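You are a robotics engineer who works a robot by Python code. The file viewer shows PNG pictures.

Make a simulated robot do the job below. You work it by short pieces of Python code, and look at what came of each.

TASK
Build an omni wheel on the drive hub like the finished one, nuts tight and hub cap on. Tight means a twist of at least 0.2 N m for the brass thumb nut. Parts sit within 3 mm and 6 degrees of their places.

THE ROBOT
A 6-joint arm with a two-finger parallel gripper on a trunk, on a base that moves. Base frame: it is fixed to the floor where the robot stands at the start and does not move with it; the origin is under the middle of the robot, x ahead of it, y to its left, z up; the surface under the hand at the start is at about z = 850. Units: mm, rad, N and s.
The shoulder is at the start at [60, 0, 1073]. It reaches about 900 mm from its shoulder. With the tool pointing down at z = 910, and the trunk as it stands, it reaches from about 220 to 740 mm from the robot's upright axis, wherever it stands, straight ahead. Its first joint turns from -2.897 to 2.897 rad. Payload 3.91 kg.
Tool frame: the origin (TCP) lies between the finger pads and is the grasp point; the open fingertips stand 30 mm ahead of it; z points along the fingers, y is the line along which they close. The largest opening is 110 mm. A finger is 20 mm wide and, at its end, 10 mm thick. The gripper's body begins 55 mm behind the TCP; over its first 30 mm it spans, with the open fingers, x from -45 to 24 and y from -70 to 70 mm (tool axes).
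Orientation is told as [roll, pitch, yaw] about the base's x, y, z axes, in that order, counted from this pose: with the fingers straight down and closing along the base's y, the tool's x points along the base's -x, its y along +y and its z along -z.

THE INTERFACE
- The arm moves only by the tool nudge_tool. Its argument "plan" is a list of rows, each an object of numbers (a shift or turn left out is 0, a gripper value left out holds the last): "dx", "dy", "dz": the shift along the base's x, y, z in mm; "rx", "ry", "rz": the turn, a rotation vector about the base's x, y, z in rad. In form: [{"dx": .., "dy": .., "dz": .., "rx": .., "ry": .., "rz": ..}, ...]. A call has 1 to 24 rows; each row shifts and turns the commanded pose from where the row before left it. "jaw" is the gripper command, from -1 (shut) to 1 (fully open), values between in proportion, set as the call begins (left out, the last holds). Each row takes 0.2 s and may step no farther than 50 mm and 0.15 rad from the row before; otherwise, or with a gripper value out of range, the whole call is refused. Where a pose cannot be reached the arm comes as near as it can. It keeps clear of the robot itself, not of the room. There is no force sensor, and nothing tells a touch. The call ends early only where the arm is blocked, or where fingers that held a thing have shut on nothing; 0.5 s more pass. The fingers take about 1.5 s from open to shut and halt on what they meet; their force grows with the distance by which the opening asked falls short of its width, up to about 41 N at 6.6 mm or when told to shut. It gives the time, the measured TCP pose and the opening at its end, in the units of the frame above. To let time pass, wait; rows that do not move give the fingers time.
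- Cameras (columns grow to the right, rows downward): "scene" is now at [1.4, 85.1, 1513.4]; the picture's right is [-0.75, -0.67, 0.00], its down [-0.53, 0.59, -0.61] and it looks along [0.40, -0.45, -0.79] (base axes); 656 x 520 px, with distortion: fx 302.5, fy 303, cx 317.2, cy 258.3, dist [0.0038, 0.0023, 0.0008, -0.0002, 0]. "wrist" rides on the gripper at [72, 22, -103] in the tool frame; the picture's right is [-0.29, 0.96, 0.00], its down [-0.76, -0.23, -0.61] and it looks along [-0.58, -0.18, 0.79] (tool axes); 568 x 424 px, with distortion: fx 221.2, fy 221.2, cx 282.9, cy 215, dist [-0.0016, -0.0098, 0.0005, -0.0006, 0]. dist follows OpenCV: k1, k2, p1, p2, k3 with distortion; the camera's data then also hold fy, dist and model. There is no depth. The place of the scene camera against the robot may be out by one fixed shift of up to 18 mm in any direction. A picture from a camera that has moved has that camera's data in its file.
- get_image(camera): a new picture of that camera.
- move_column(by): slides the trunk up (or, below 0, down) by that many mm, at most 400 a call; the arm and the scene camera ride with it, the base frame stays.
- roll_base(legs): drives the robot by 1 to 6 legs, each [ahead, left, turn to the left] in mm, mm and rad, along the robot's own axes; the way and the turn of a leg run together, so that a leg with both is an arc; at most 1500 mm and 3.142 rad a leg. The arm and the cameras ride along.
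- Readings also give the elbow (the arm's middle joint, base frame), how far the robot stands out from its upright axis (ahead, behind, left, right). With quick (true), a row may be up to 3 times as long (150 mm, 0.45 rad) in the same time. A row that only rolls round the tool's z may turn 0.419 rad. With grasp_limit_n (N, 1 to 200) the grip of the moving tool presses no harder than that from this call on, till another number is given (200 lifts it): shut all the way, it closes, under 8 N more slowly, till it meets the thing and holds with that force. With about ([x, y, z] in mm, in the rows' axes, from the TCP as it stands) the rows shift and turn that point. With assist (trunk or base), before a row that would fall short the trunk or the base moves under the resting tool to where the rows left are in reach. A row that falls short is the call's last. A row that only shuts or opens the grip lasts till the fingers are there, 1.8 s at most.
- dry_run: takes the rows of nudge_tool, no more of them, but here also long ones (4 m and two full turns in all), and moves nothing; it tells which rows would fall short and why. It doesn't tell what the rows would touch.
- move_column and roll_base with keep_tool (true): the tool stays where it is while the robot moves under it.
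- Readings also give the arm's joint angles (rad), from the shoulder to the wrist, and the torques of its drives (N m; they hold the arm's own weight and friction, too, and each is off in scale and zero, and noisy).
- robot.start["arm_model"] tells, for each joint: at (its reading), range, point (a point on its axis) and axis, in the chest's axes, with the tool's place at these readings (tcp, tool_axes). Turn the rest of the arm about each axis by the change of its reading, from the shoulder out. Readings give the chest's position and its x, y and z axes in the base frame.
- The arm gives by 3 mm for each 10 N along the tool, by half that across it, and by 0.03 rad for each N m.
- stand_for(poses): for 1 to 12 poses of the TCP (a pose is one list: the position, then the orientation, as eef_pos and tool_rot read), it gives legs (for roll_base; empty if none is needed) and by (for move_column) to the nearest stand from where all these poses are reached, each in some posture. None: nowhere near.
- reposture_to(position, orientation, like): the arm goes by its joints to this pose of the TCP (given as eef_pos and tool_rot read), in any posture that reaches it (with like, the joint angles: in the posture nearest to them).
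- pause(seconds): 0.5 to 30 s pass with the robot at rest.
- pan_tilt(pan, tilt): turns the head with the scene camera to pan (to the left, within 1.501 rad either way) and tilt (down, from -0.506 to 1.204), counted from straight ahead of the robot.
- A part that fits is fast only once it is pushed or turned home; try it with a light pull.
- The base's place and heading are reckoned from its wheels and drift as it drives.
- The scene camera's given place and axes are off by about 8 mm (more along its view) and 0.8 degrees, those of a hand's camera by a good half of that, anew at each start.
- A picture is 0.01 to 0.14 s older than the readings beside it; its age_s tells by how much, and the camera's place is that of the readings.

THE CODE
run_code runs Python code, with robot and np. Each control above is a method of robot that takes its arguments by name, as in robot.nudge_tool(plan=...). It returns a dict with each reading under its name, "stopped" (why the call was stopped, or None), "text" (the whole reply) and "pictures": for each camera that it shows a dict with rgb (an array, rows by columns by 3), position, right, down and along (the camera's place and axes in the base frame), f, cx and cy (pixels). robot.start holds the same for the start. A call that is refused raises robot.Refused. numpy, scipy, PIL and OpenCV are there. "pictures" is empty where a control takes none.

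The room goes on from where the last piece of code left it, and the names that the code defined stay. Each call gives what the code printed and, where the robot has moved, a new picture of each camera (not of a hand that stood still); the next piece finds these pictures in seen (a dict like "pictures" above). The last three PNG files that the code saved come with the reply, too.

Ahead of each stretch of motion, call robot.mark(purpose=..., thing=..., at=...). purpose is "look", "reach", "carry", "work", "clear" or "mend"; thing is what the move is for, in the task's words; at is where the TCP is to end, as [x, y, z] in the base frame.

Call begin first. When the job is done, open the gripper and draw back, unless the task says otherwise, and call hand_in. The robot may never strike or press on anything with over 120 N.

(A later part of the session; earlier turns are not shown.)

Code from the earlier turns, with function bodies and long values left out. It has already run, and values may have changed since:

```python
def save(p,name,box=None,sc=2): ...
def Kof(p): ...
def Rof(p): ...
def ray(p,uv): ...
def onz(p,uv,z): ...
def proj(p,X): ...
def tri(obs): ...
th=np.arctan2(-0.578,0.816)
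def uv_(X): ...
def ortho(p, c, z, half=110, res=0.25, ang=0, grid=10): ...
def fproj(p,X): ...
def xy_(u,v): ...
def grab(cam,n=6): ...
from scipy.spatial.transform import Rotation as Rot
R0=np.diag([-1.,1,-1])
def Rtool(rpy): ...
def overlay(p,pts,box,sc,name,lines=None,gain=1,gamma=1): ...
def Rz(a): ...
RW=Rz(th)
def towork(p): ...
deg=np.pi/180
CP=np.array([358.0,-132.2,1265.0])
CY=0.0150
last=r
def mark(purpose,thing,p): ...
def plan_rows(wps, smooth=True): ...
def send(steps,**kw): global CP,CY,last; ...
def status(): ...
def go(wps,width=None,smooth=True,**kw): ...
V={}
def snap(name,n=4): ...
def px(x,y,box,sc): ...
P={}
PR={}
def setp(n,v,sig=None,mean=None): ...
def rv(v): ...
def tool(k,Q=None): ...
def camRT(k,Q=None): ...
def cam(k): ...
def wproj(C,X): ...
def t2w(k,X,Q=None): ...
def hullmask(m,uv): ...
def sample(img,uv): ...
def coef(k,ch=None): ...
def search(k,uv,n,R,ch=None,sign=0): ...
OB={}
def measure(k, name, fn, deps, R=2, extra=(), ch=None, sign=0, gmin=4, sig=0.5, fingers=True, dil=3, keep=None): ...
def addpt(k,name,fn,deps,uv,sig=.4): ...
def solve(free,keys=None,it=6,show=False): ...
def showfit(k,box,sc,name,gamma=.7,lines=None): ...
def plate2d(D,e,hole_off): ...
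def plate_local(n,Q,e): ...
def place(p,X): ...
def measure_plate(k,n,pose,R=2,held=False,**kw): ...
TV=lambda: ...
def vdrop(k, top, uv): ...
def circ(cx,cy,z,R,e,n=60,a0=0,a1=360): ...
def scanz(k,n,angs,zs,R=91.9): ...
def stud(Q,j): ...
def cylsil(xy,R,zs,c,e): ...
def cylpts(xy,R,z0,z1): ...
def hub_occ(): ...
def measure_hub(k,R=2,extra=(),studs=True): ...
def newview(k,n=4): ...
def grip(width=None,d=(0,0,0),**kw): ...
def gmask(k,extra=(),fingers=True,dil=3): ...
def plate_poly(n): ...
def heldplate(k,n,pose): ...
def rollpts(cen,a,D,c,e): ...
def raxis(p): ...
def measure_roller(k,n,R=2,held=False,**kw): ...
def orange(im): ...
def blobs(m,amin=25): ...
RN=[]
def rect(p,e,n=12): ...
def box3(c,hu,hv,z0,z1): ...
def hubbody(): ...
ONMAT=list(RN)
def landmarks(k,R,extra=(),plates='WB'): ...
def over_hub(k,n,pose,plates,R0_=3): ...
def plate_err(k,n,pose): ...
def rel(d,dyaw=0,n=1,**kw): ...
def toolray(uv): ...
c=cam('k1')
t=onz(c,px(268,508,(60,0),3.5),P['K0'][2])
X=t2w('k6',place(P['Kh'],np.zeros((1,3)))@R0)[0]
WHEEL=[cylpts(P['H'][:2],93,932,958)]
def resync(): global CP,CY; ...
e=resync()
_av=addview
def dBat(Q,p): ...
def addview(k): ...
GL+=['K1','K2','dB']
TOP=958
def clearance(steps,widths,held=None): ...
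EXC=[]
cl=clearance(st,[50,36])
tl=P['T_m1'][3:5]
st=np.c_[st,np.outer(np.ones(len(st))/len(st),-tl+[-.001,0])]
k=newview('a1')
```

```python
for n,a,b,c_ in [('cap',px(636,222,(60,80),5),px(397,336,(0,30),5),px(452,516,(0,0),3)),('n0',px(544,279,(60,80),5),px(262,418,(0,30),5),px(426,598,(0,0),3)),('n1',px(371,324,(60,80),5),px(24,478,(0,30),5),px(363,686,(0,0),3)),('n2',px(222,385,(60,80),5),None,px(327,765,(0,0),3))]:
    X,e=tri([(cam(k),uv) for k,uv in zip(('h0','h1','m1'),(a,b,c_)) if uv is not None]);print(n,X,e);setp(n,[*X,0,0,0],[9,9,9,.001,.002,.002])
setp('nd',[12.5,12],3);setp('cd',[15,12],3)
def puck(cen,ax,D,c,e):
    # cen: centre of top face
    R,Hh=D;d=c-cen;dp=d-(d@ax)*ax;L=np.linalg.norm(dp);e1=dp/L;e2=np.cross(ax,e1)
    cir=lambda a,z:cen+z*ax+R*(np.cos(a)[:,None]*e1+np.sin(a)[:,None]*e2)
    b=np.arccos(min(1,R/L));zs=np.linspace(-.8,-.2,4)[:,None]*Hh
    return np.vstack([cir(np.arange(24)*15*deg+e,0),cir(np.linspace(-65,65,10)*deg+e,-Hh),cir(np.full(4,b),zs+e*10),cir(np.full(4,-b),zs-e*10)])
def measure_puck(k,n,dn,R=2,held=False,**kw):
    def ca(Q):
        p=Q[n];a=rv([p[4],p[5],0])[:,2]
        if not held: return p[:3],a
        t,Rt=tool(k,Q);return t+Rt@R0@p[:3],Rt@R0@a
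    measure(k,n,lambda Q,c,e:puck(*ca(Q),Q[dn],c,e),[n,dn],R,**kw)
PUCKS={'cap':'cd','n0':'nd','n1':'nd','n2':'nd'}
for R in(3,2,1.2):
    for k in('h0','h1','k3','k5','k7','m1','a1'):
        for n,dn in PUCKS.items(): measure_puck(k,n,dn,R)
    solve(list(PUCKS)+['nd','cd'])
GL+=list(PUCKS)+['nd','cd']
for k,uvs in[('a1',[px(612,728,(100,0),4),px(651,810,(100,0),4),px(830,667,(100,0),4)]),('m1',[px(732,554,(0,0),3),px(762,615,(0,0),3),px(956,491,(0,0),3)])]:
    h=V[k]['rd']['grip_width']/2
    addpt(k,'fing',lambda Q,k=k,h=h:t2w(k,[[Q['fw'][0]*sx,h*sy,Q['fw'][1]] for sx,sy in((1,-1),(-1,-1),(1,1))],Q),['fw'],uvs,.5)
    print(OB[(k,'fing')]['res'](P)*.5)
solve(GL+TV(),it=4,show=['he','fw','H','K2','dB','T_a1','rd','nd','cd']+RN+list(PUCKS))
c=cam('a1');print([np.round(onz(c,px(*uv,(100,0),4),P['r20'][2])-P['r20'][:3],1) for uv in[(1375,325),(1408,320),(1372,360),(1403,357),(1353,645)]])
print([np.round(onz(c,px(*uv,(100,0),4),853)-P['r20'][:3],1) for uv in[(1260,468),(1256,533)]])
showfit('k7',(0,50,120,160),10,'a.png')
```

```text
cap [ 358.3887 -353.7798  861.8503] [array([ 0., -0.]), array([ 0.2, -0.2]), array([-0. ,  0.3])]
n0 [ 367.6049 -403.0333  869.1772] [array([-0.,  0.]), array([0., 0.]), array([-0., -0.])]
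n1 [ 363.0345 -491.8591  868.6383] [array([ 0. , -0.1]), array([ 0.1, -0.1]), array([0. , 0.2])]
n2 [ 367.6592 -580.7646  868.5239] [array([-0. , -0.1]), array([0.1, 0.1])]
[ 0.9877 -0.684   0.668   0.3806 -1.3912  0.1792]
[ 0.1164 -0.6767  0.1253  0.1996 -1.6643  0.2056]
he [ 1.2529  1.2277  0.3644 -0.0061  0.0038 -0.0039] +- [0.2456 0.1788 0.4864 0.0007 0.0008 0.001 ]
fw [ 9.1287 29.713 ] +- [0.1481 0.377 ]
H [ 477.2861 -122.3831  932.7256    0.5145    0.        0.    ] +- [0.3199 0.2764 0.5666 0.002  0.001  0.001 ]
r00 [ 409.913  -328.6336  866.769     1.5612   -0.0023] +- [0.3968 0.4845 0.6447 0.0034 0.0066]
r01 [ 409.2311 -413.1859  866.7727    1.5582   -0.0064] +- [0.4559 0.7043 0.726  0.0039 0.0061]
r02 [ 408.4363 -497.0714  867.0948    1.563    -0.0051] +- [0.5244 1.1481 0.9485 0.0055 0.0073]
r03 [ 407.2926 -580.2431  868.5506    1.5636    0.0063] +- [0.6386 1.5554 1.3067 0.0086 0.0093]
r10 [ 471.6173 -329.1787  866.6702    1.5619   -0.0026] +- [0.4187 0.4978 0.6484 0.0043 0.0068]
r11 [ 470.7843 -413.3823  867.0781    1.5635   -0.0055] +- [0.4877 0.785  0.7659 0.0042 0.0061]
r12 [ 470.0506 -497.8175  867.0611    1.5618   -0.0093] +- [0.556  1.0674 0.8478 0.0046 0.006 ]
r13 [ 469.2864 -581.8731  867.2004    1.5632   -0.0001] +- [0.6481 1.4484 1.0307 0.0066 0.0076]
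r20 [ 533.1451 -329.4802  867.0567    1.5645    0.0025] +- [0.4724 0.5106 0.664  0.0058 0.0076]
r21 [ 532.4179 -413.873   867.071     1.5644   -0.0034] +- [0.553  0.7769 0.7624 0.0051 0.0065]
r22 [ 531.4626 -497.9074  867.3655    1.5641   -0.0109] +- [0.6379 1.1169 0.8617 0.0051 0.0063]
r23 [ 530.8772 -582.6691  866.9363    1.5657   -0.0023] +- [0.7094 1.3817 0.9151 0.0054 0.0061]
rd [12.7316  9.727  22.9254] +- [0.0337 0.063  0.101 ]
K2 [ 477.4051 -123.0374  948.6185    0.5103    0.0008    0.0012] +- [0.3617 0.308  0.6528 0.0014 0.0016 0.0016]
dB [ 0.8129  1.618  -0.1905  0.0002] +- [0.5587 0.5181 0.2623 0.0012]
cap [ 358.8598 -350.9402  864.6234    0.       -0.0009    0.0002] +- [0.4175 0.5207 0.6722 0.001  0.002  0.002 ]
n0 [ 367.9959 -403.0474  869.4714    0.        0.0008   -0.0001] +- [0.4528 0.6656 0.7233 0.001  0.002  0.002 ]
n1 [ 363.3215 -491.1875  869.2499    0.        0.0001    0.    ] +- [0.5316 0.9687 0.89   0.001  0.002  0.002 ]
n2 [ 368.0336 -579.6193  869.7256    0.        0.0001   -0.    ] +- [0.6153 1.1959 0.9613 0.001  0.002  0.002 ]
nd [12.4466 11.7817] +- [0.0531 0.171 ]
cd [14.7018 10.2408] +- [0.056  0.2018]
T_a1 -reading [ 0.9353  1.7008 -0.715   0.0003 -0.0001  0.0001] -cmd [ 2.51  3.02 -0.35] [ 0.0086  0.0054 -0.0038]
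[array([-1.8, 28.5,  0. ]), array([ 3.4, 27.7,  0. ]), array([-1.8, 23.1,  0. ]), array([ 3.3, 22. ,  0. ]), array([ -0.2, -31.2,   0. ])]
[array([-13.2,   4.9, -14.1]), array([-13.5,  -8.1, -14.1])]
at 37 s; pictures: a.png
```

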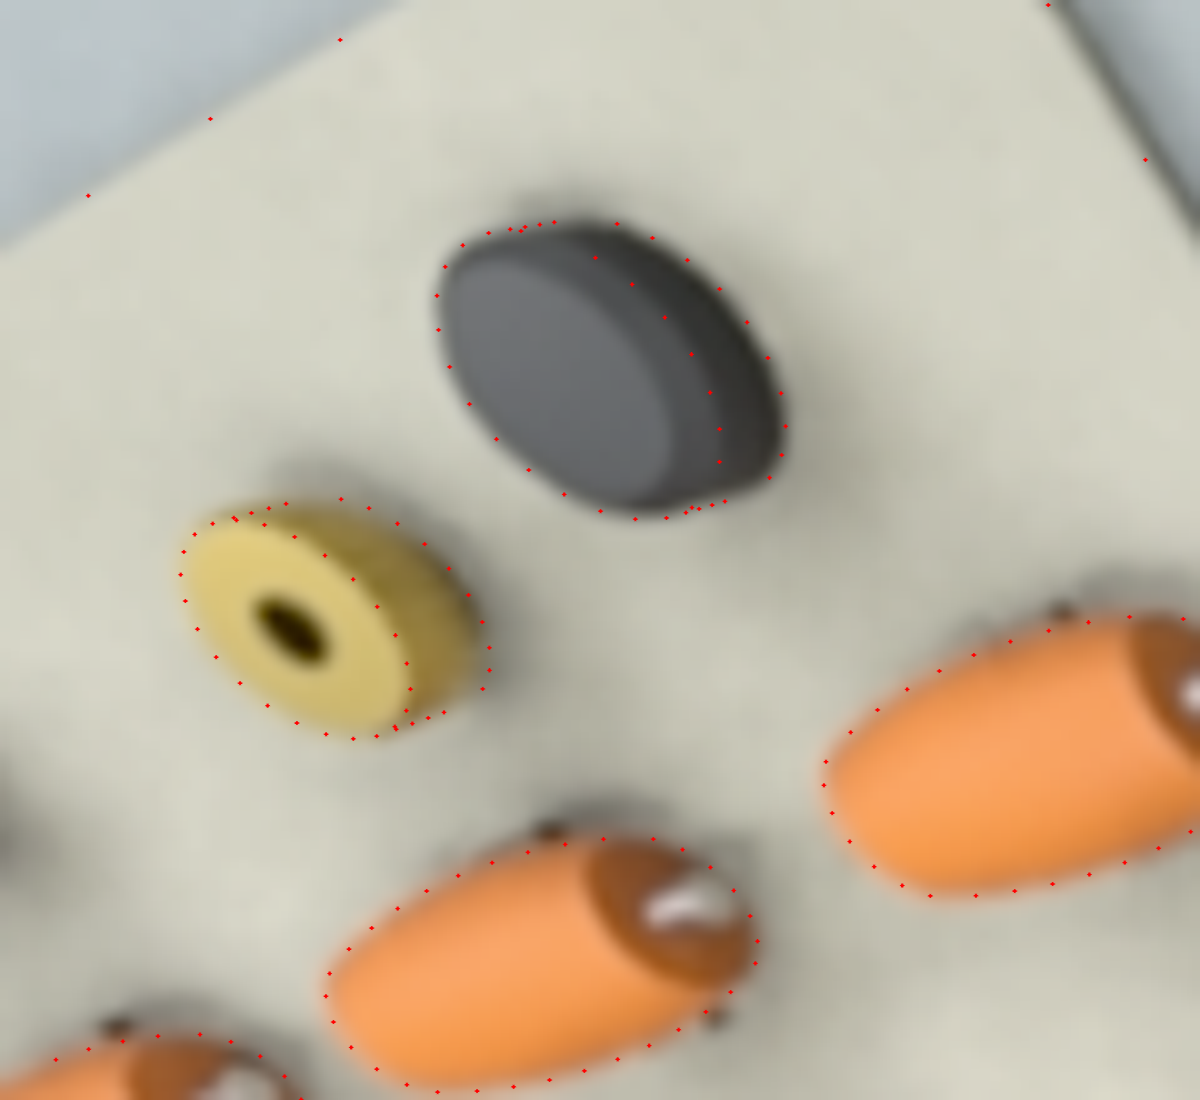

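```python
CP=CP+np.array([2.0,2.8,-0.5]);CY-=0.002
def status():
    r=last;m=RW.T@np.array(r['eef_pos']);m=m+dBat(P,m)[:3]
    print('t',r['time'],'cmd',np.round(CP,1),round(CY/deg,2),'meas-cmd',np.round(m-CP,1),'rp',r['tool_rot'][:2],'dyaw',round(((r['tool_rot'][2]-th-CY+np.pi)%(2*np.pi)-np.pi)/deg,2),'w',r['grip_width'],'q7',r['joint angles'][6],'tq',r['joint torques'])
p=P['r00'];mark('reach','roller',(*p[:2],890.5))
st=plan_rows([(p[0],p[1],912,-90.5,24),(p[0],p[1],890.5,-90.5,11)])
st=np.c_[st,np.zeros((len(st),2))];st[:2,4:]=-np.array([.0086,.0054])/2
send(st,jaw=33/55-1)
k=newview('a2')
for R in(3,2,1.2):
    landmarks(k,R,plates='');solve(['T_'+k],show=['T_'+k] if R==1.2 else False)
print(tool(k)[0]-P['r00'][:3])
showfit(k,(160,60,480,280),4,'a.png')
```

```text
t 38.0 cmd [ 409.9 -328.6  890.5] -90.5 meas-cmd [-1.2  0.3  0.5] rp [-0.004, -0.001] dyaw -0.12 w 33.4 q7 1.121 tq [0.32, -19.87, 0.21, -5.29, 0.03, -0.05, -0.1]
T_a2 -reading [ 2.8624  1.1642  0.2094 -0.0001 -0.0013  0.0002] -cmd [ 0.43 -0.25  0.9 ] [-0.0013  0.0027 -0.0014]
[ 0.4317 -0.2544 24.6289]
at 38 s; pictures: scene, wrist, a.png
```

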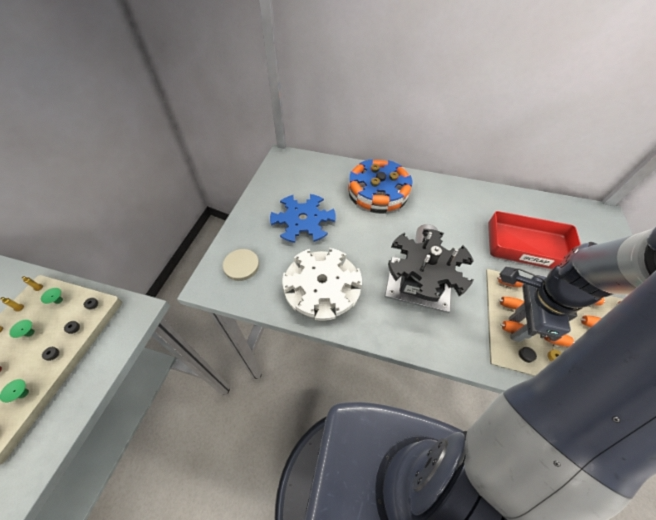

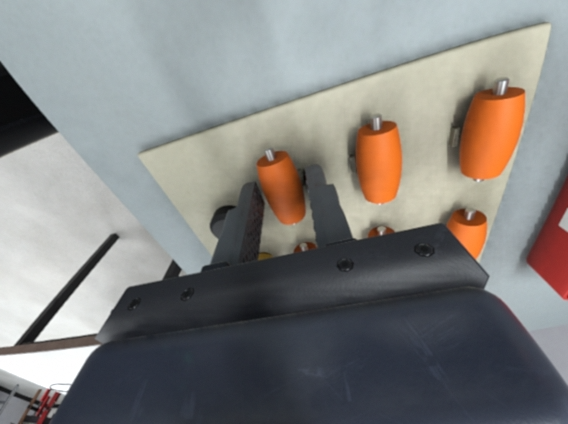

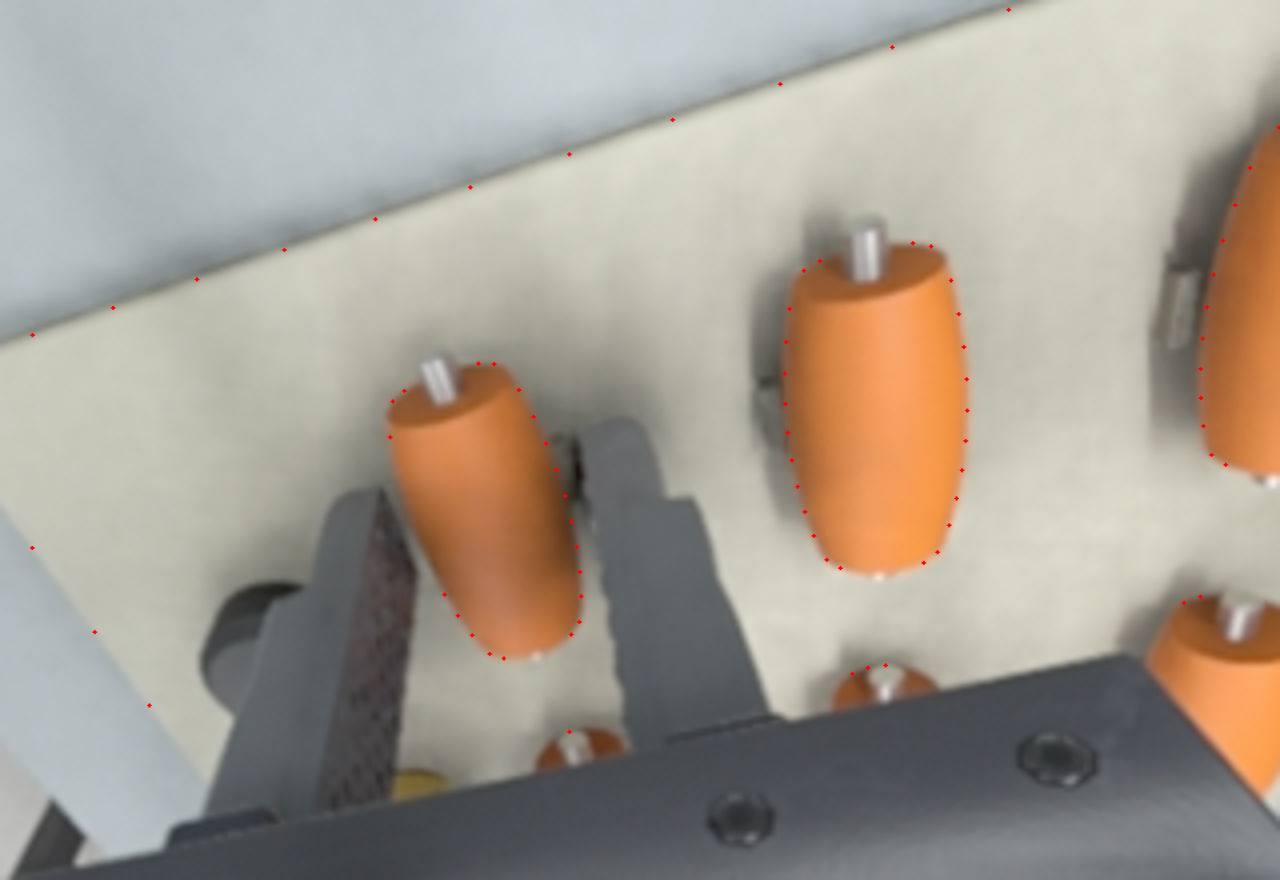

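```python
setp('rd',[12.6,9.6,22.9,0.1],[1,1,1,.3])
_rp=rollpts
def rollpts(cen,a,D,c,e):
    b=D[3]*np.linalg.norm(c-cen)/221;return _rp(cen,a,D[:3]+b,c,e)
def rollca(k,n,held):
    def ca(Q):
        p=Q[n]
        if not held: return p[:3],raxis(p)
        t,Rt=tool(k,Q);return t+Rt@R0@p[:3],Rt@R0@raxis(p)
    return ca
def rollend(cen,a,D,c,e):
    d=c-cen;da=d@a;sg=np.sign(da);dp=d-da*a;e1=dp/np.linalg.norm(dp);e2=np.cross(a,e1)
    ph=np.linspace(-50,50,9)*deg+e
    return cen+sg*D[2]*a+D[1]*(np.cos(ph)[:,None]*e1+np.sin(ph)[:,None]*e2)
_mr=measure_roller
def measure_roller(k,n,R=2,held=False,**kw):
    _mr(k,n,R,held,**kw);ca=rollca(k,n,held);cen,a=ca(P);d=camRT(k)[0]-cen
    if abs(d@a)>40 and np.linalg.norm(d)<260: measure(k,n+'e',lambda Q,c,e:rollend(*ca(Q),Q['rd'],c,e),[n,'rd'],R,gmin=3,**kw)
def matmarks(k,R):
    hb=hubbody()+WHEEL
    for n in ONMAT: measure_roller(k,n,R,extra=hb,dil=1)
    for n,dn in PUCKS.items(): measure_puck(k,n,dn,R,extra=hb+[box3(P[m],12,24,860,876) for m in ONMAT])
    measure(k,'mat',lambda Q,c,e:rect(Q['mat'],e,24),['mat'],R,extra=hb+[box3(P[n],13,31,855,884) for n in ONMAT],ch=(.6,.4,-.6),gmin=2,sig=.7)
for R in(1.5,1.2):
    for k in('a1','a2'): matmarks(k,R)
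    solve(RN+['rd','T_a1','T_a2','mat'],it=3)
solve(GL+TV(),it=3,show=['he','rd','r00','r10','r20','dB','T_a2'])
def inhand_from(k,n):
    t,Rt=tool(k);M=(Rt@R0).T;a=M@raxis(P[n]);a*=np.sign(a[0])
    return np.r_[M@(P[n][:3]-t),np.arctan2(a[1],a[0]),np.arcsin(a[2])]
HR=[[x,y,z] for x in(-30,-23,0,23,30) for y,z in ([(0,27)] if abs(x)==30 else [(0,37),(12,24),(-12,24)])]
def pocket(pl,ang):
    a0=P[pl][3]/deg+(30 if pl[0]=='W' else 0);a=a0+60*round((ang-a0)/60)
    return P[pl][:3]+80*np.array([np.cos(a*deg),np.sin(a*deg),0]),a
ih=inhand_from('a2','r00');print(ih)
grip();ONMAT.remove('r00')
q,a=pocket('K2',-150);yaw=a+90
mark('carry','roller',q+[0,0,21])
p=P['r00']
st=plan_rows([(p[0],p[1],925,None,18),(p[0],p[1]+30,995,-80),(q[0],q[1]-3,1003,yaw),(q[0],q[1],q[2]+12-ih[2],yaw,10)])
cl=clearance(st,[25],HR);print(cl);assert min(cl[:-4])>8
send(st)
def roller_over(k,n,ih,pl,ang,first=True):
    h=n+'h'
    if first: setp(h,[ih[0],-.3,ih[2],0,0],[1.5,.7,.5,.05,.05])
    pk='pl_'+k;setp(pk,P[pl],[1,1,.2,.02,.002,.002])
    for R in(4,2,1.2):
        measure_roller(k,h,R,held=True,fingers=1,dil=0);solve([h])
    cen,ax=rollca(k,h,True)(P);ex=[t2w(k,np.array(box3(P[h],31,13,P[h][2]-13,P[h][2]+13))@R0)]
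    for R in(4,2,1.2):
        measure_plate(k,pl[0],pk,R,extra=hub_occ()+ex+PLACED);solve(['T_'+k,pk])
    cen,ax=rollca(k,h,True)(P);q,a=pocket(pk,ang)
    da=(np.arctan2(ax[1],ax[0])/deg-a)%180-90;e=cen-q
    print(k,'inhand',np.round(P[h],3),'plate',np.round(P[pk][:4],3),'\n  roller-pocket',np.round(e,2),'radial/axial',np.round(Rz(-a*deg)@e,2)[:2],'ang',round(da,2),'pitch',round(ax[2]/deg,2),'true-cmd',np.round(tool(k)[0]-CP,2),np.round(P['T_'+k][3:],4),'n',len(OB[(k,h)]['q']),len(OB[(k,pk)]['q']),'res',[round(float(np.median(np.abs(OB[kk]['res'](P)/OB[kk]['wt']))),2) for kk in[(k,h),(k,pk)]])
    return e,da
PLACED=[]
k=newview('a3');e,da=roller_over(k,'r00',ih,'K2',-150)
showfit(k,(200,0,568,280),4,'a.png')
```

```text
he [ 1.2935  1.2709  0.2517 -0.0059  0.0037 -0.0041] +- [0.2486 0.1817 0.4934 0.0006 0.0007 0.001 ]
r00 [ 409.7783 -328.7732  866.5604    1.5614   -0.0015] +- [0.3942 0.4549 0.6214 0.0029 0.0052]
r10 [ 471.5447 -329.2974  866.5162    1.5621   -0.0015] +- [0.4132 0.4644 0.6295 0.0034 0.005 ]
r20 [ 533.0464 -329.5797  866.9401    1.5656    0.0027] +- [0.4595 0.477  0.6315 0.0041 0.0048]
rd [12.8668  9.8993 22.9843 -0.0667] +- [0.0484 0.0595 0.0864 0.0221]
dB [ 1.143   1.4498 -0.1326  0.0003] +- [0.5407 0.4772 0.2528 0.0011]
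T_a2 -reading [ 2.7058  1.1701  0.2253 -0.0002 -0.0007  0.0001] -cmd [ 0.28 -0.25  0.91] [-0.0014  0.0033 -0.0015]
[ -0.1404  -0.3286 -24.8546   0.0008   0.0001]
t 38.6 cmd [ 409.9 -328.6  890.5] -90.5 meas-cmd [-0.6 -0.7  1.4] rp [-0.004, -0.001] dyaw -0.12 w 24.0 q7 1.122 tq [0.03, -19.47, -0.07, -5.65, 0.02, 0.01, -0.07]
[16, 19, 31, 51, 63, 34, 10, 5, 0, -7, -9]
t 41.1 cmd [ 407.5 -162.1  985.5] -60.77 meas-cmd [0.9 0.4 1.5] rp [-0.003, 0.001] dyaw 0.11 w 24.0 q7 1.044 tq [0.05, -14.77, 0.22, -6.99, -0.03, -0.08, -0.02]
a3 inhand [ -0.168  -0.022 -24.747   0.004   0.012] plate [ 477.124 -122.638  948.639    0.512] 
  roller-pocket [ 0.62  0.16 13.34] radial/axial [-0.62  0.16] ang 0.2 pitch 0.64 true-cmd [0.68 0.28 1.19] [-0.0011  0.0033  0.0017] n 12 114 res [0.11, 0.13]
at 41 s; pictures: scene, wrist, a.png
```

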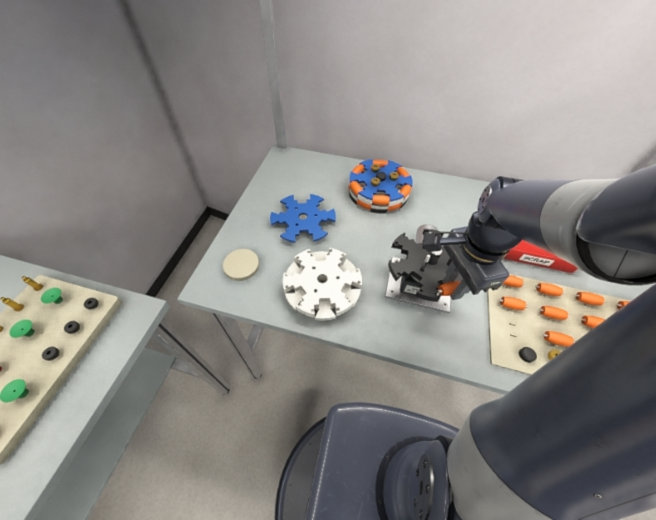

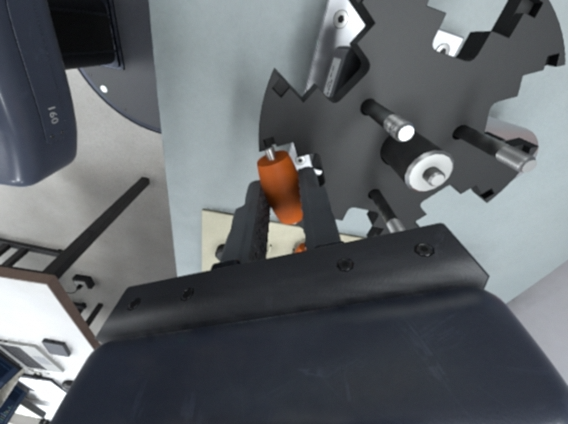

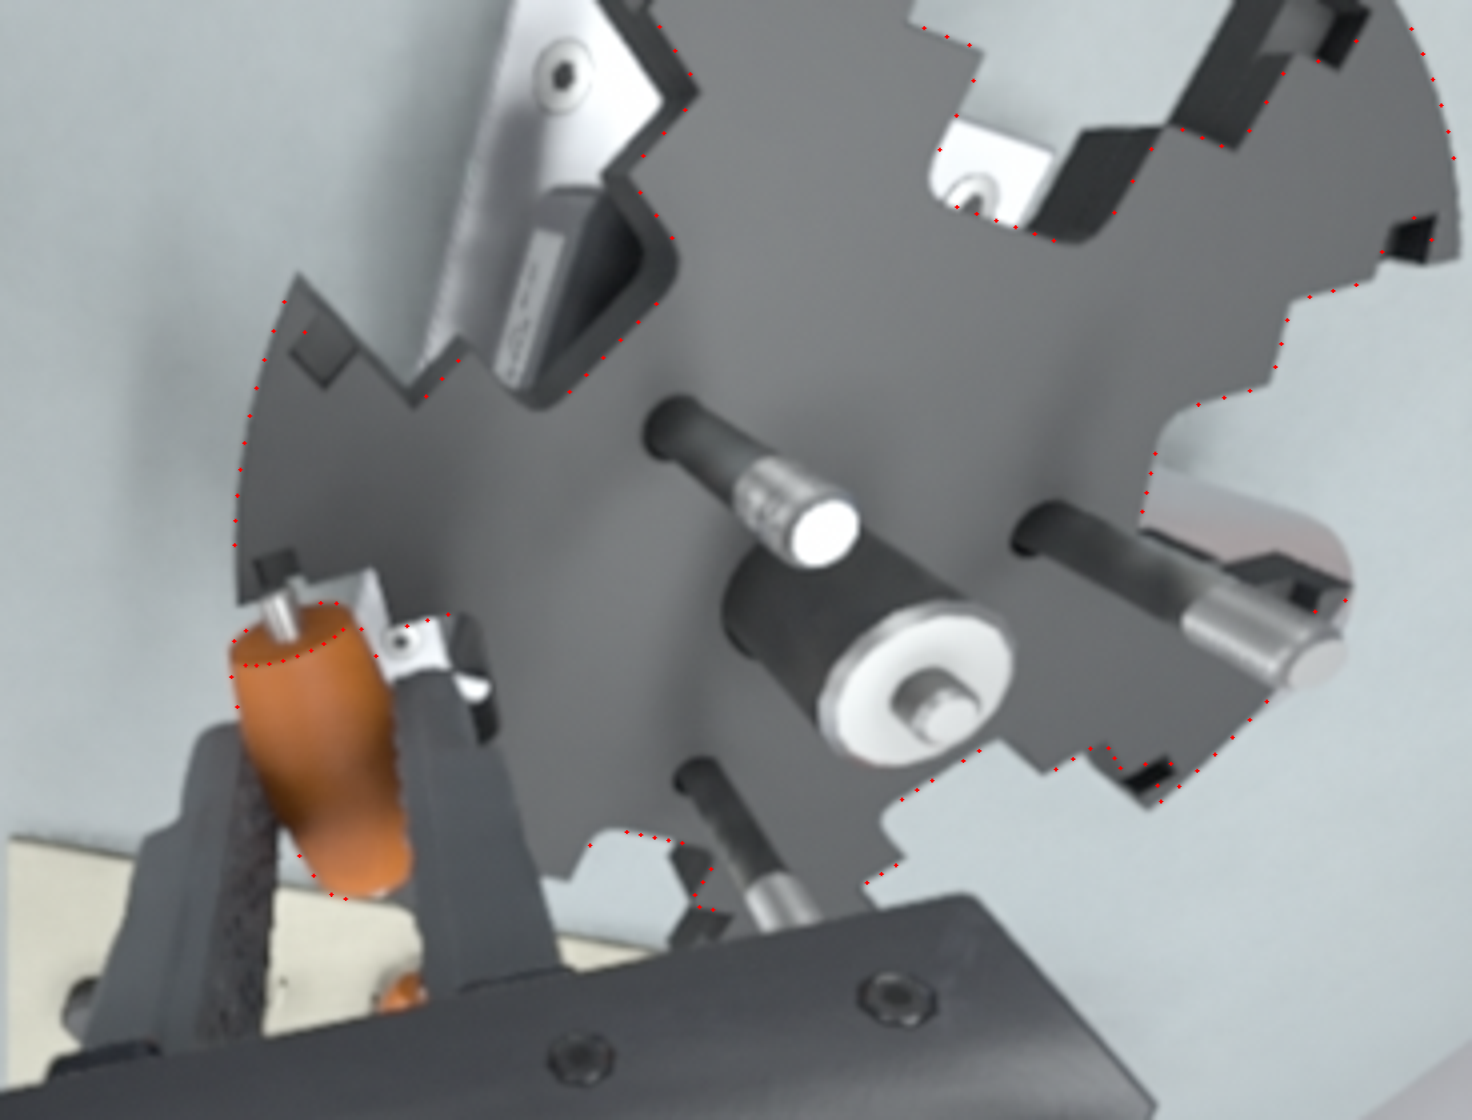

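```python
def seat(e,da,depth=4.2):
    dz=-(e[2]+depth)
    send(np.array([[-e[0],-e[1],dz*.15,-da*deg*.7],[0,0,dz*.3,0],[0,0,dz*.3,0],[0,0,dz*.25,0]]))
seat(e,da)
k=newview('a4');e,da=roller_over(k,'r00',ih,'K2',-150,False)
showfit(k,(200,60,400,260),6,'a.png')
```

```text
t 42.3 cmd [ 406.9 -162.2  968. ] -60.91 meas-cmd [0.7 0.8 3.7] rp [-0.001, 0.001] dyaw 0.26 w 24.0 q7 1.042 tq [-0.58, -12.0, 0.32, -4.08, 0.04, -0.06, -0.04]
a4 inhand [ -0.221  -0.015 -24.897   0.004   0.007] plate [ 477.378 -122.743  948.773    0.513] 
  roller-pocket [-0.09  0.39 -2.78] radial/axial [-0.11 -0.38] ang 0.15 pitch 0.36 true-cmd [0.9  0.48 2.9 ] [-0.0015  0.0037  0.0036] n 9 89 res [0.12, 0.13]
at 42 s; pictures: scene, wrist, a.png
```

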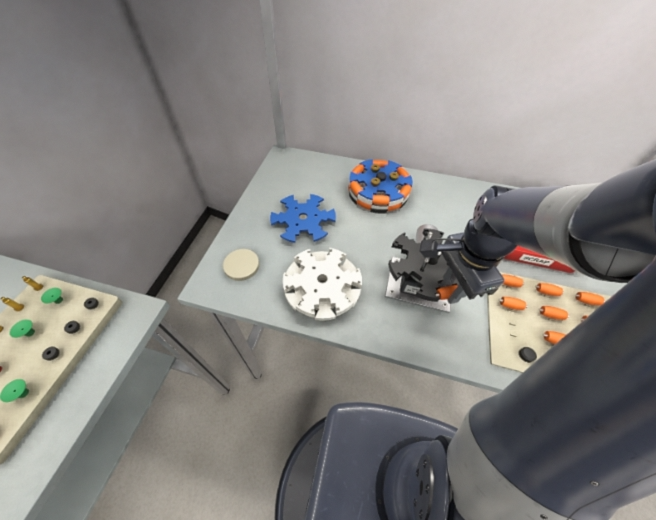

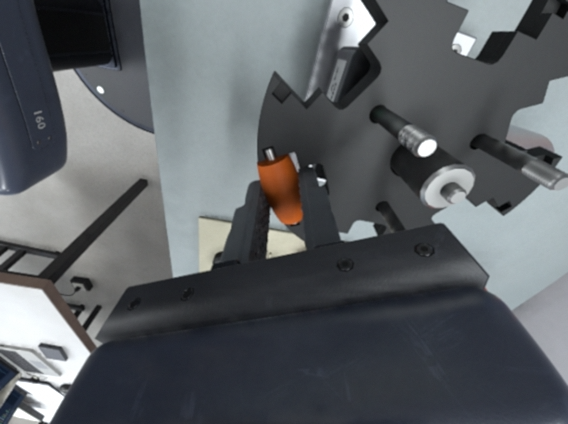

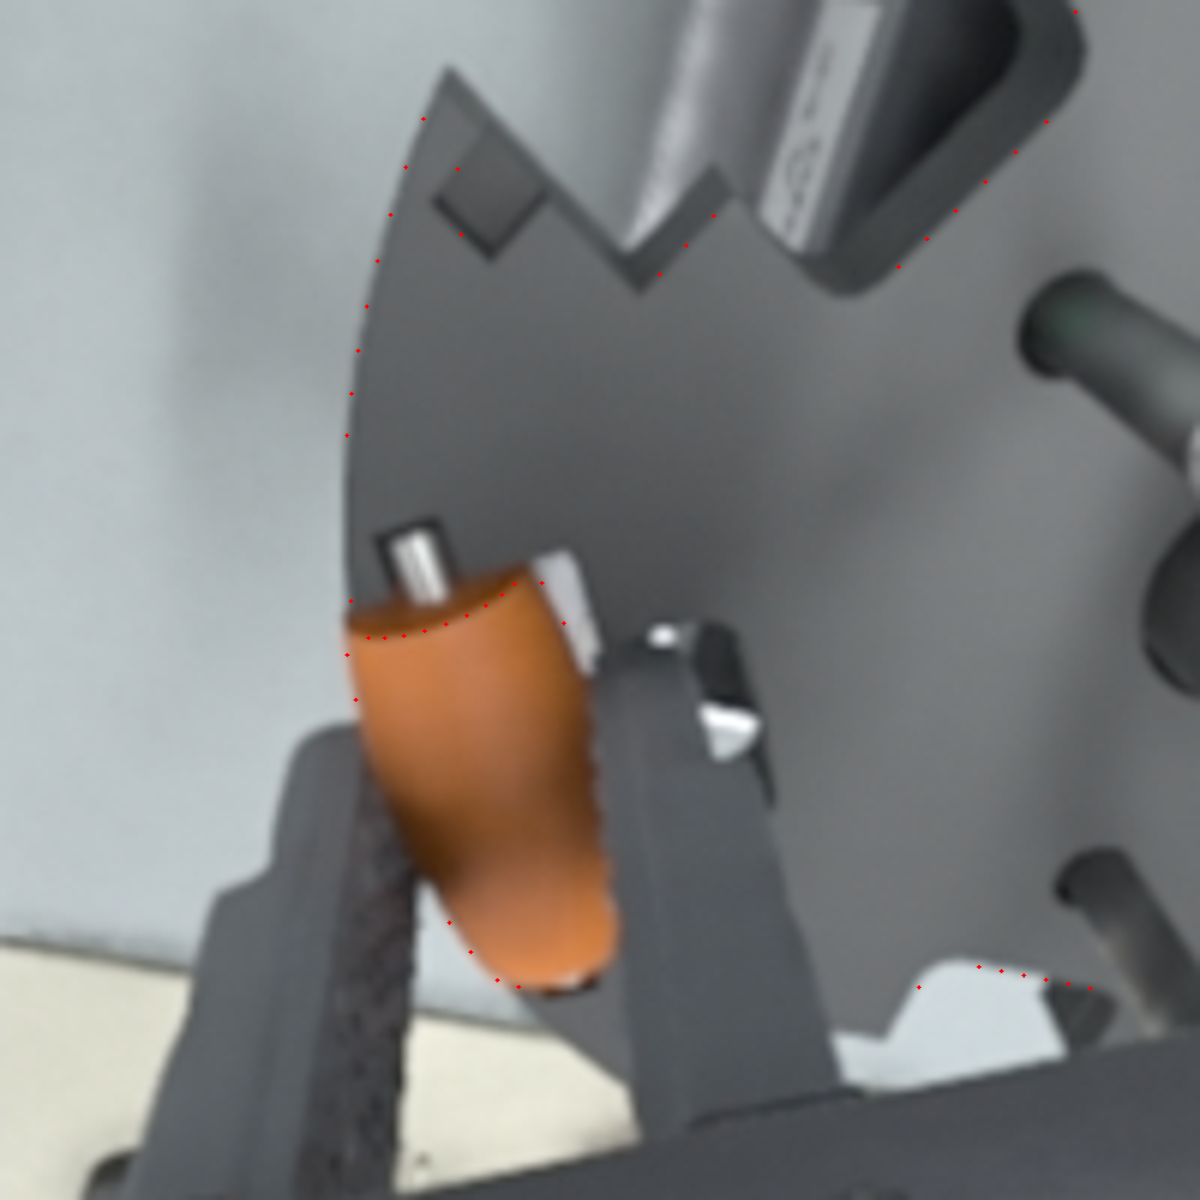

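```python
def lateral_min(st,widths,held=None):
    cl=np.array(clearance(st,widths,held));mv=np.linalg.norm(st[:,:2],axis=1)>1e-6
    return cl[mv].min(),cl
def exit_point(q,p,rad=135):
    # where the line from q to p leaves the wheel's surroundings
    for t in np.linspace(0,1,101):
        x=q[:2]+(p[:2]-q[:2])*t
        if t>.1 and np.linalg.norm(x-P['H'][:2])>rad: break
    return x,t
ERRM=np.array([.4,-.2,.9])
def fetch(n,width=33,off=(0,0,0)):
    p=np.r_[P[n][:2],890.6]-ERRM+off;q=CP.copy();y0=CY/deg;y1=-90.5
    x,t=exit_point(q,p)
    for zc in np.arange(TOP+45,1075,5):
        st=plan_rows([(q[0],q[1],q[2]+14,None,14),(q[0],q[1],zc,None,32),(*x,zc,y0+(y1-y0)*t*.9),(p[0],p[1],935,y1),(p[0],p[1],p[2],y1,15)])
        m,cl=lateral_min(st,[33,width])
        if m>=11: break
    assert m>=11,cl
    mark('reach','roller',p);send(st,**({} if width==33 else {'jaw':width/55-1}))
    k=newview(n+'g')
    for R in(4,2,1.2):
        matmarks(k,R);solve(['T_'+k])
    solve(['T_'+k]+ONMAT+list(PUCKS),it=2)
    ih=inhand_from(k,n);print('before grip',np.round(ih,3),'true-cmd',np.round(tool(k)[0]-CP,2),P['T_'+k][3:])
    return ih
ERRH=np.array([.7,.3,1.0])
def carry(n,ih,pl,ang,yaw0):
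    assert abs(ih[0])<2.2 and abs(ih[1])<2.5 and -26.5<ih[2]<-21.5
    grip();ONMAT.remove(n);assert 22<last['grip_width']<26.5
    q,a=pocket(pl,ang);yaw=a+90+180*round((yaw0-a-90)/180);p=CP.copy();y0=CY/deg
    q=q-Rz(yaw*deg)@np.array([ih[0],0,ih[2]])+[0,0,12]-ERRH
    x,t=exit_point(q,p,145)
    for zc in np.arange(TOP+50,1085,5):
        st=plan_rows([(p[0],p[1],925,None,18),(*x,zc,yaw+(y0-yaw)*t*.9),(q[0],q[1],zc,yaw),(q[0],q[1],q[2],yaw,max(10,(zc-q[2])/3+.1))])
        m,cl=lateral_min(st,[25],HR)
        if m>=10: break
    assert m>=10,cl
    mark('carry','roller',q-[0,0,15]);send(st)
    k=newview(n+'o');return roller_over(k,n,ih,pl,ang)
def put(n,ih,pl,ang,e,da):
    assert np.abs(e[:2]).max()<3.5 and abs(da)<2.5 and 9<e[2]<16
    seat(e,da,3.4)
    k=newview(n+'s');e,da=roller_over(k,n,ih,pl,ang,False)
    P[pl][[0,1,3]]=.5*(P[pl]+P['pl_'+k])[[0,1,3]]
    return e,showfit(k,(225,120,345,250),5,None)
def letgo(pl,ang):
    mark('clear','roller',CP+[0,0,40]);grip(33)
    q,a=pocket(pl,ang);PLACED.append(np.array(box3((0,0),12,23,-10,9))@Rz(a*deg).T+q)
letgo('K2',-150)
ih=fetch('r10')
e,da=carry('r10',ih,'K2',-90,0)
showfit('r10o',(150,0,568,280),4,'a.png')
```

```text
t 42.9 cmd [ 406.9 -162.2  968. ] -60.91 meas-cmd [0.7 0.7 0.9] rp [-0.001, 0.001] dyaw 0.26 w 32.6 q7 1.044 tq [-0.13, -14.99, 0.19, -7.04, -0.02, 0.09, -0.01]
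t 46.2 cmd [ 471.1 -329.1  889.7] -90.5 meas-cmd [-0.3 -0.7  1.7] rp [-0.003, -0.002] dyaw -0.18 w 32.6 q7 1.185 tq [-0.1, -22.64, -0.05, -5.86, 0.04, -0.1, -0.04]
before grip [ -0.305   0.061 -23.753   0.004  -0.002] true-cmd [ 0.37 -0.42  0.63] [-0.002   0.0024 -0.0037]
t 46.8 cmd [ 471.1 -329.1  889.7] -90.5 meas-cmd [-0.  -0.7  2. ] rp [-0.002, -0.002] dyaw -0.18 w 29.4 q7 1.185 tq [0.48, -22.49, -0.02, -5.18, -0.12, -0.03, -0.1]
Traceback (most recent call last):
  File "code33", line 51, in <module>
    e,da=carry('r10',ih,'K2',-90,0)
         ~~~~~^^^^^^^^^^^^^^^^^^^^^
  File "code33", line 29, in carry
    grip();ONMAT.remove(n);assert 22<last['grip_width']<26.5
                                  ^^^^^^^^^^^^^^^^^^^^^^^^^^
AssertionError
at 47 s; pictures: scene, wrist
```

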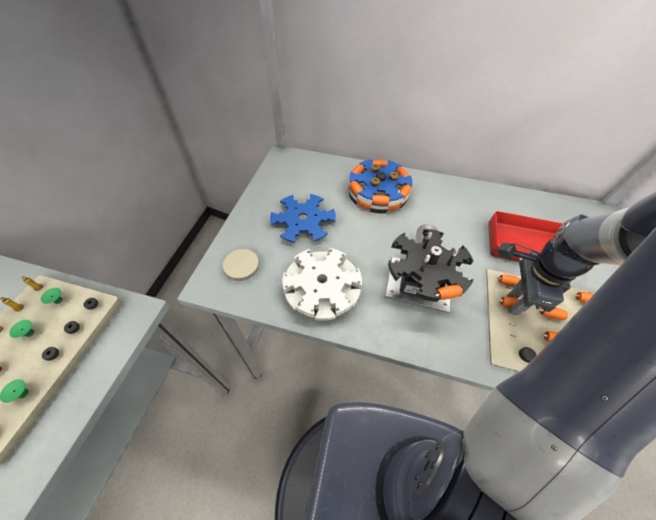

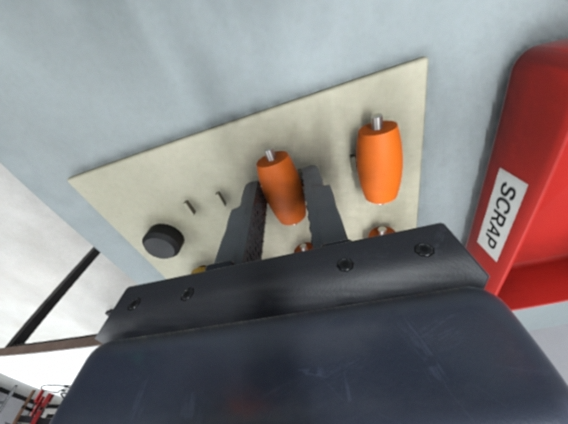

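```python
ONMAT.append('r10')
k=newview('x1')
for R in(4,2,1.2):
    matmarks(k,R);solve(['T_'+k])
print(inhand_from(k,'r10'),tool(k)[0])
C=camRT(k);p=P['r00']
L=[wproj(C,np.array([[p[0]+sx*14.5,p[1]+sy*6.5,z] for z in(852,860)])) for sx in(-1,1) for sy in(-1,1)]
overlay(V[k],[],(170,175,250,230),16,'a.png',lines=L)
a=overlay(V['r10g'],[],(225,140,345,240),6,None,gamma=.7);b=overlay(V[k],[],(225,140,345,240),6,None,gamma=.7)
save(np.hstack([a,b]),'b.png',None,1)
```

```text
[ -0.3143  -0.131  -24.0523   0.0037  -0.0021] [ 471.6949 -329.5212  890.6326]
at 47 s; pictures: a.png, b.png
```

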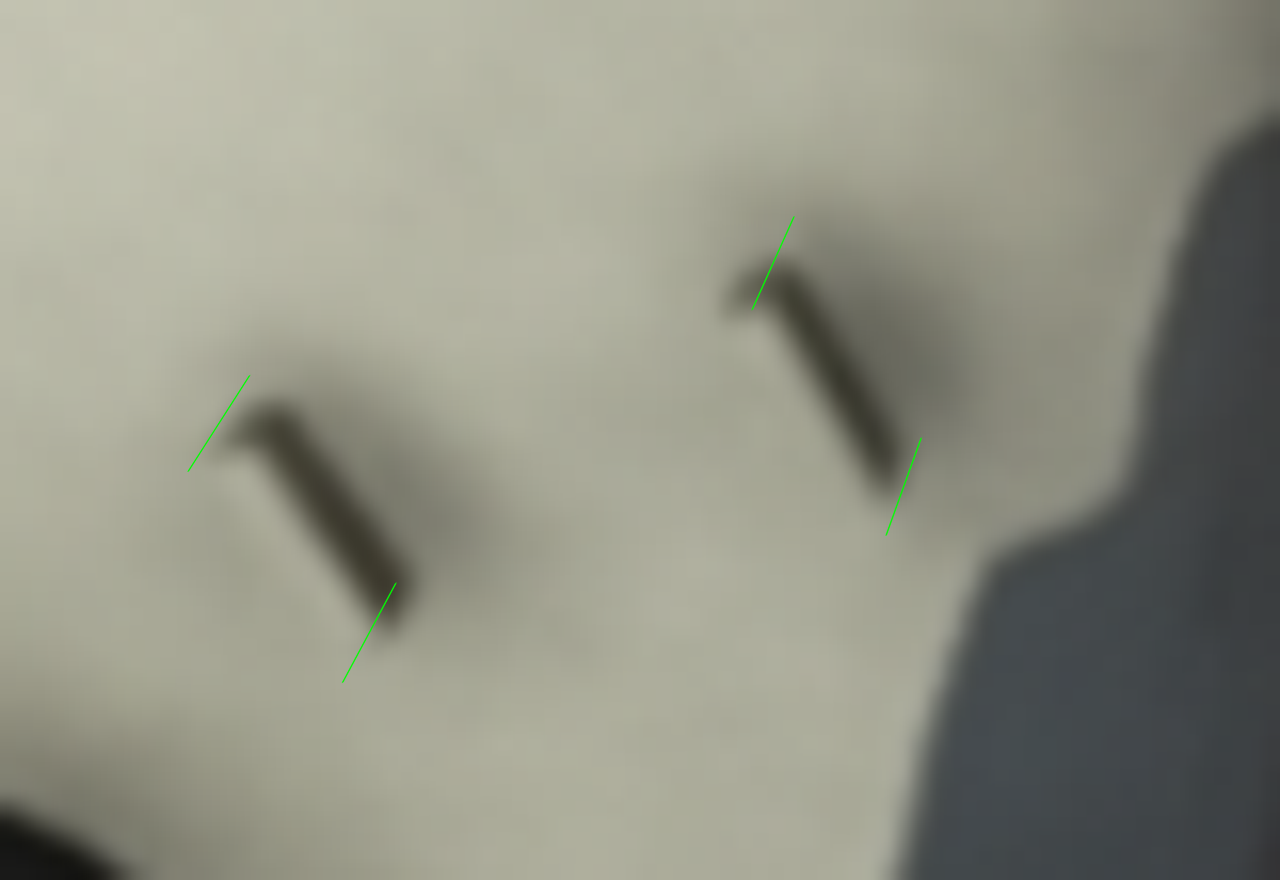

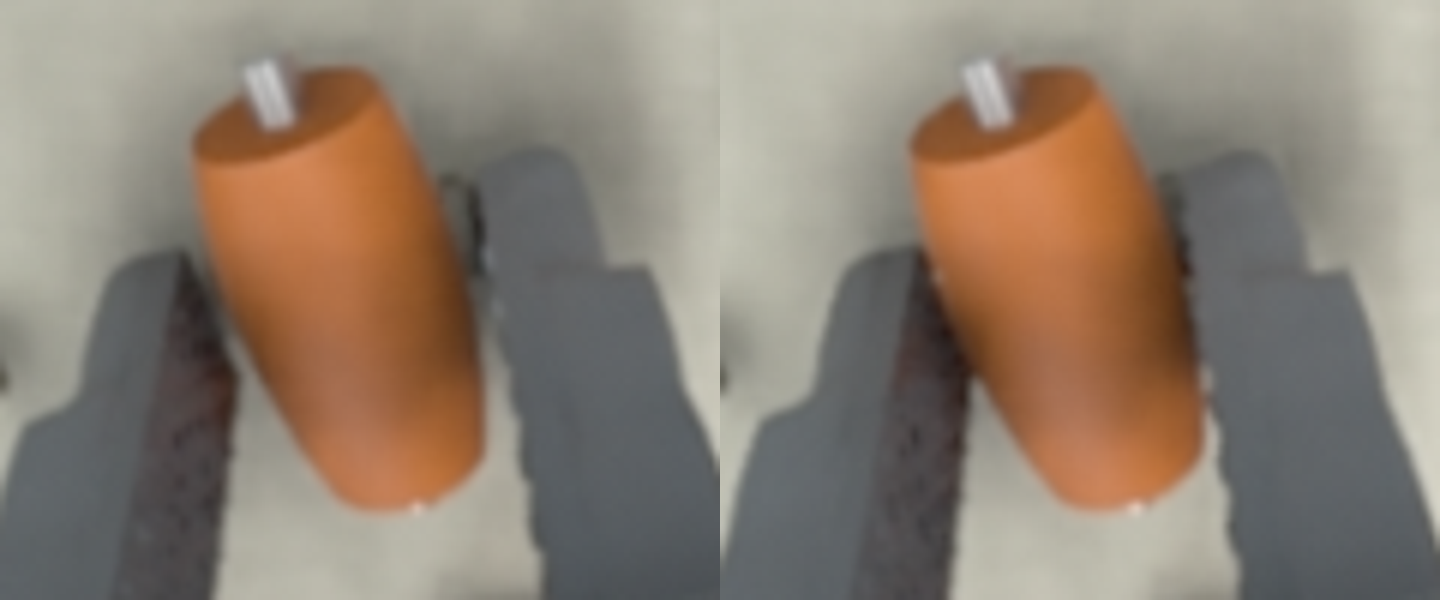

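```python
mark('mend','roller',CP+[0,0,1.7])
send(np.array([[0,0,0,0],[0,0,1.7,0.]]),jaw=33/55-1)
def pregrip(n,k):
    newview(k)
    for R in(4,2,1.2):
        matmarks(k,R);solve(['T_'+k])
    solve(['T_'+k]+ONMAT+list(PUCKS),it=2)
    ih=inhand_from(k,n);print('before grip',np.round(ih,3),'true-cmd',np.round(tool(k)[0]-CP,2),P['T_'+k][3:])
    return ih
ih=pregrip('r10','r10g2')
ERRM=np.array([.4,-.3,-.6])
assert -26.5<ih[2]<-24.6
e,da=carry('r10',ih,'K2',-90,0)
showfit('r10o',(150,0,568,280),4,'a.png')
```

```text
t 47.6 cmd [ 471.1 -329.1  891.4] -90.5 meas-cmd [-0.2 -0.2  1.2] rp [-0.003, -0.002] dyaw -0.18 w 33.4 q7 1.185 tq [-0.19, -22.33, 0.05, -5.9, 0.0, 0.0, -0.06]
before grip [ -0.036   0.992 -25.494   0.004  -0.003] true-cmd [-0.56 -0.12  0.69] [-0.0025  0.0025 -0.0036]
t 48.4 cmd [ 471.1 -329.1  891.4] -90.5 meas-cmd [ 0.1 -0.4  1. ] rp [-0.003, -0.002] dyaw -0.18 w 23.9 q7 1.185 tq [0.05, -21.89, 0.21, -7.08, 0.05, 0.02, -0.04]
t 52.3 cmd [ 475.6 -203.3  985.2] -0.77 meas-cmd [-0.9 -0.5  0.9] rp [-0.003, 0.003] dyaw -0.24 w 23.9 q7 -0.093 tq [0.36, -18.32, 0.1, -7.57, 0.0, -0.11, -0.05]
r10o inhand [  0.333  -0.315 -25.529  -0.003  -0.002] plate [ 477.66  -122.517  948.677    0.511] 
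  roller-pocket [-2.04 -1.29 11.93] radial/axial [ 1.32 -2.02] ang -0.51 pitch -0.2 true-cmd [-1.22 -0.12  0.97] [-0.0026  0.0019 -0.0048] n 12 107 res [0.09, 0.12]
at 52 s; pictures: scene, wrist, a.png
```

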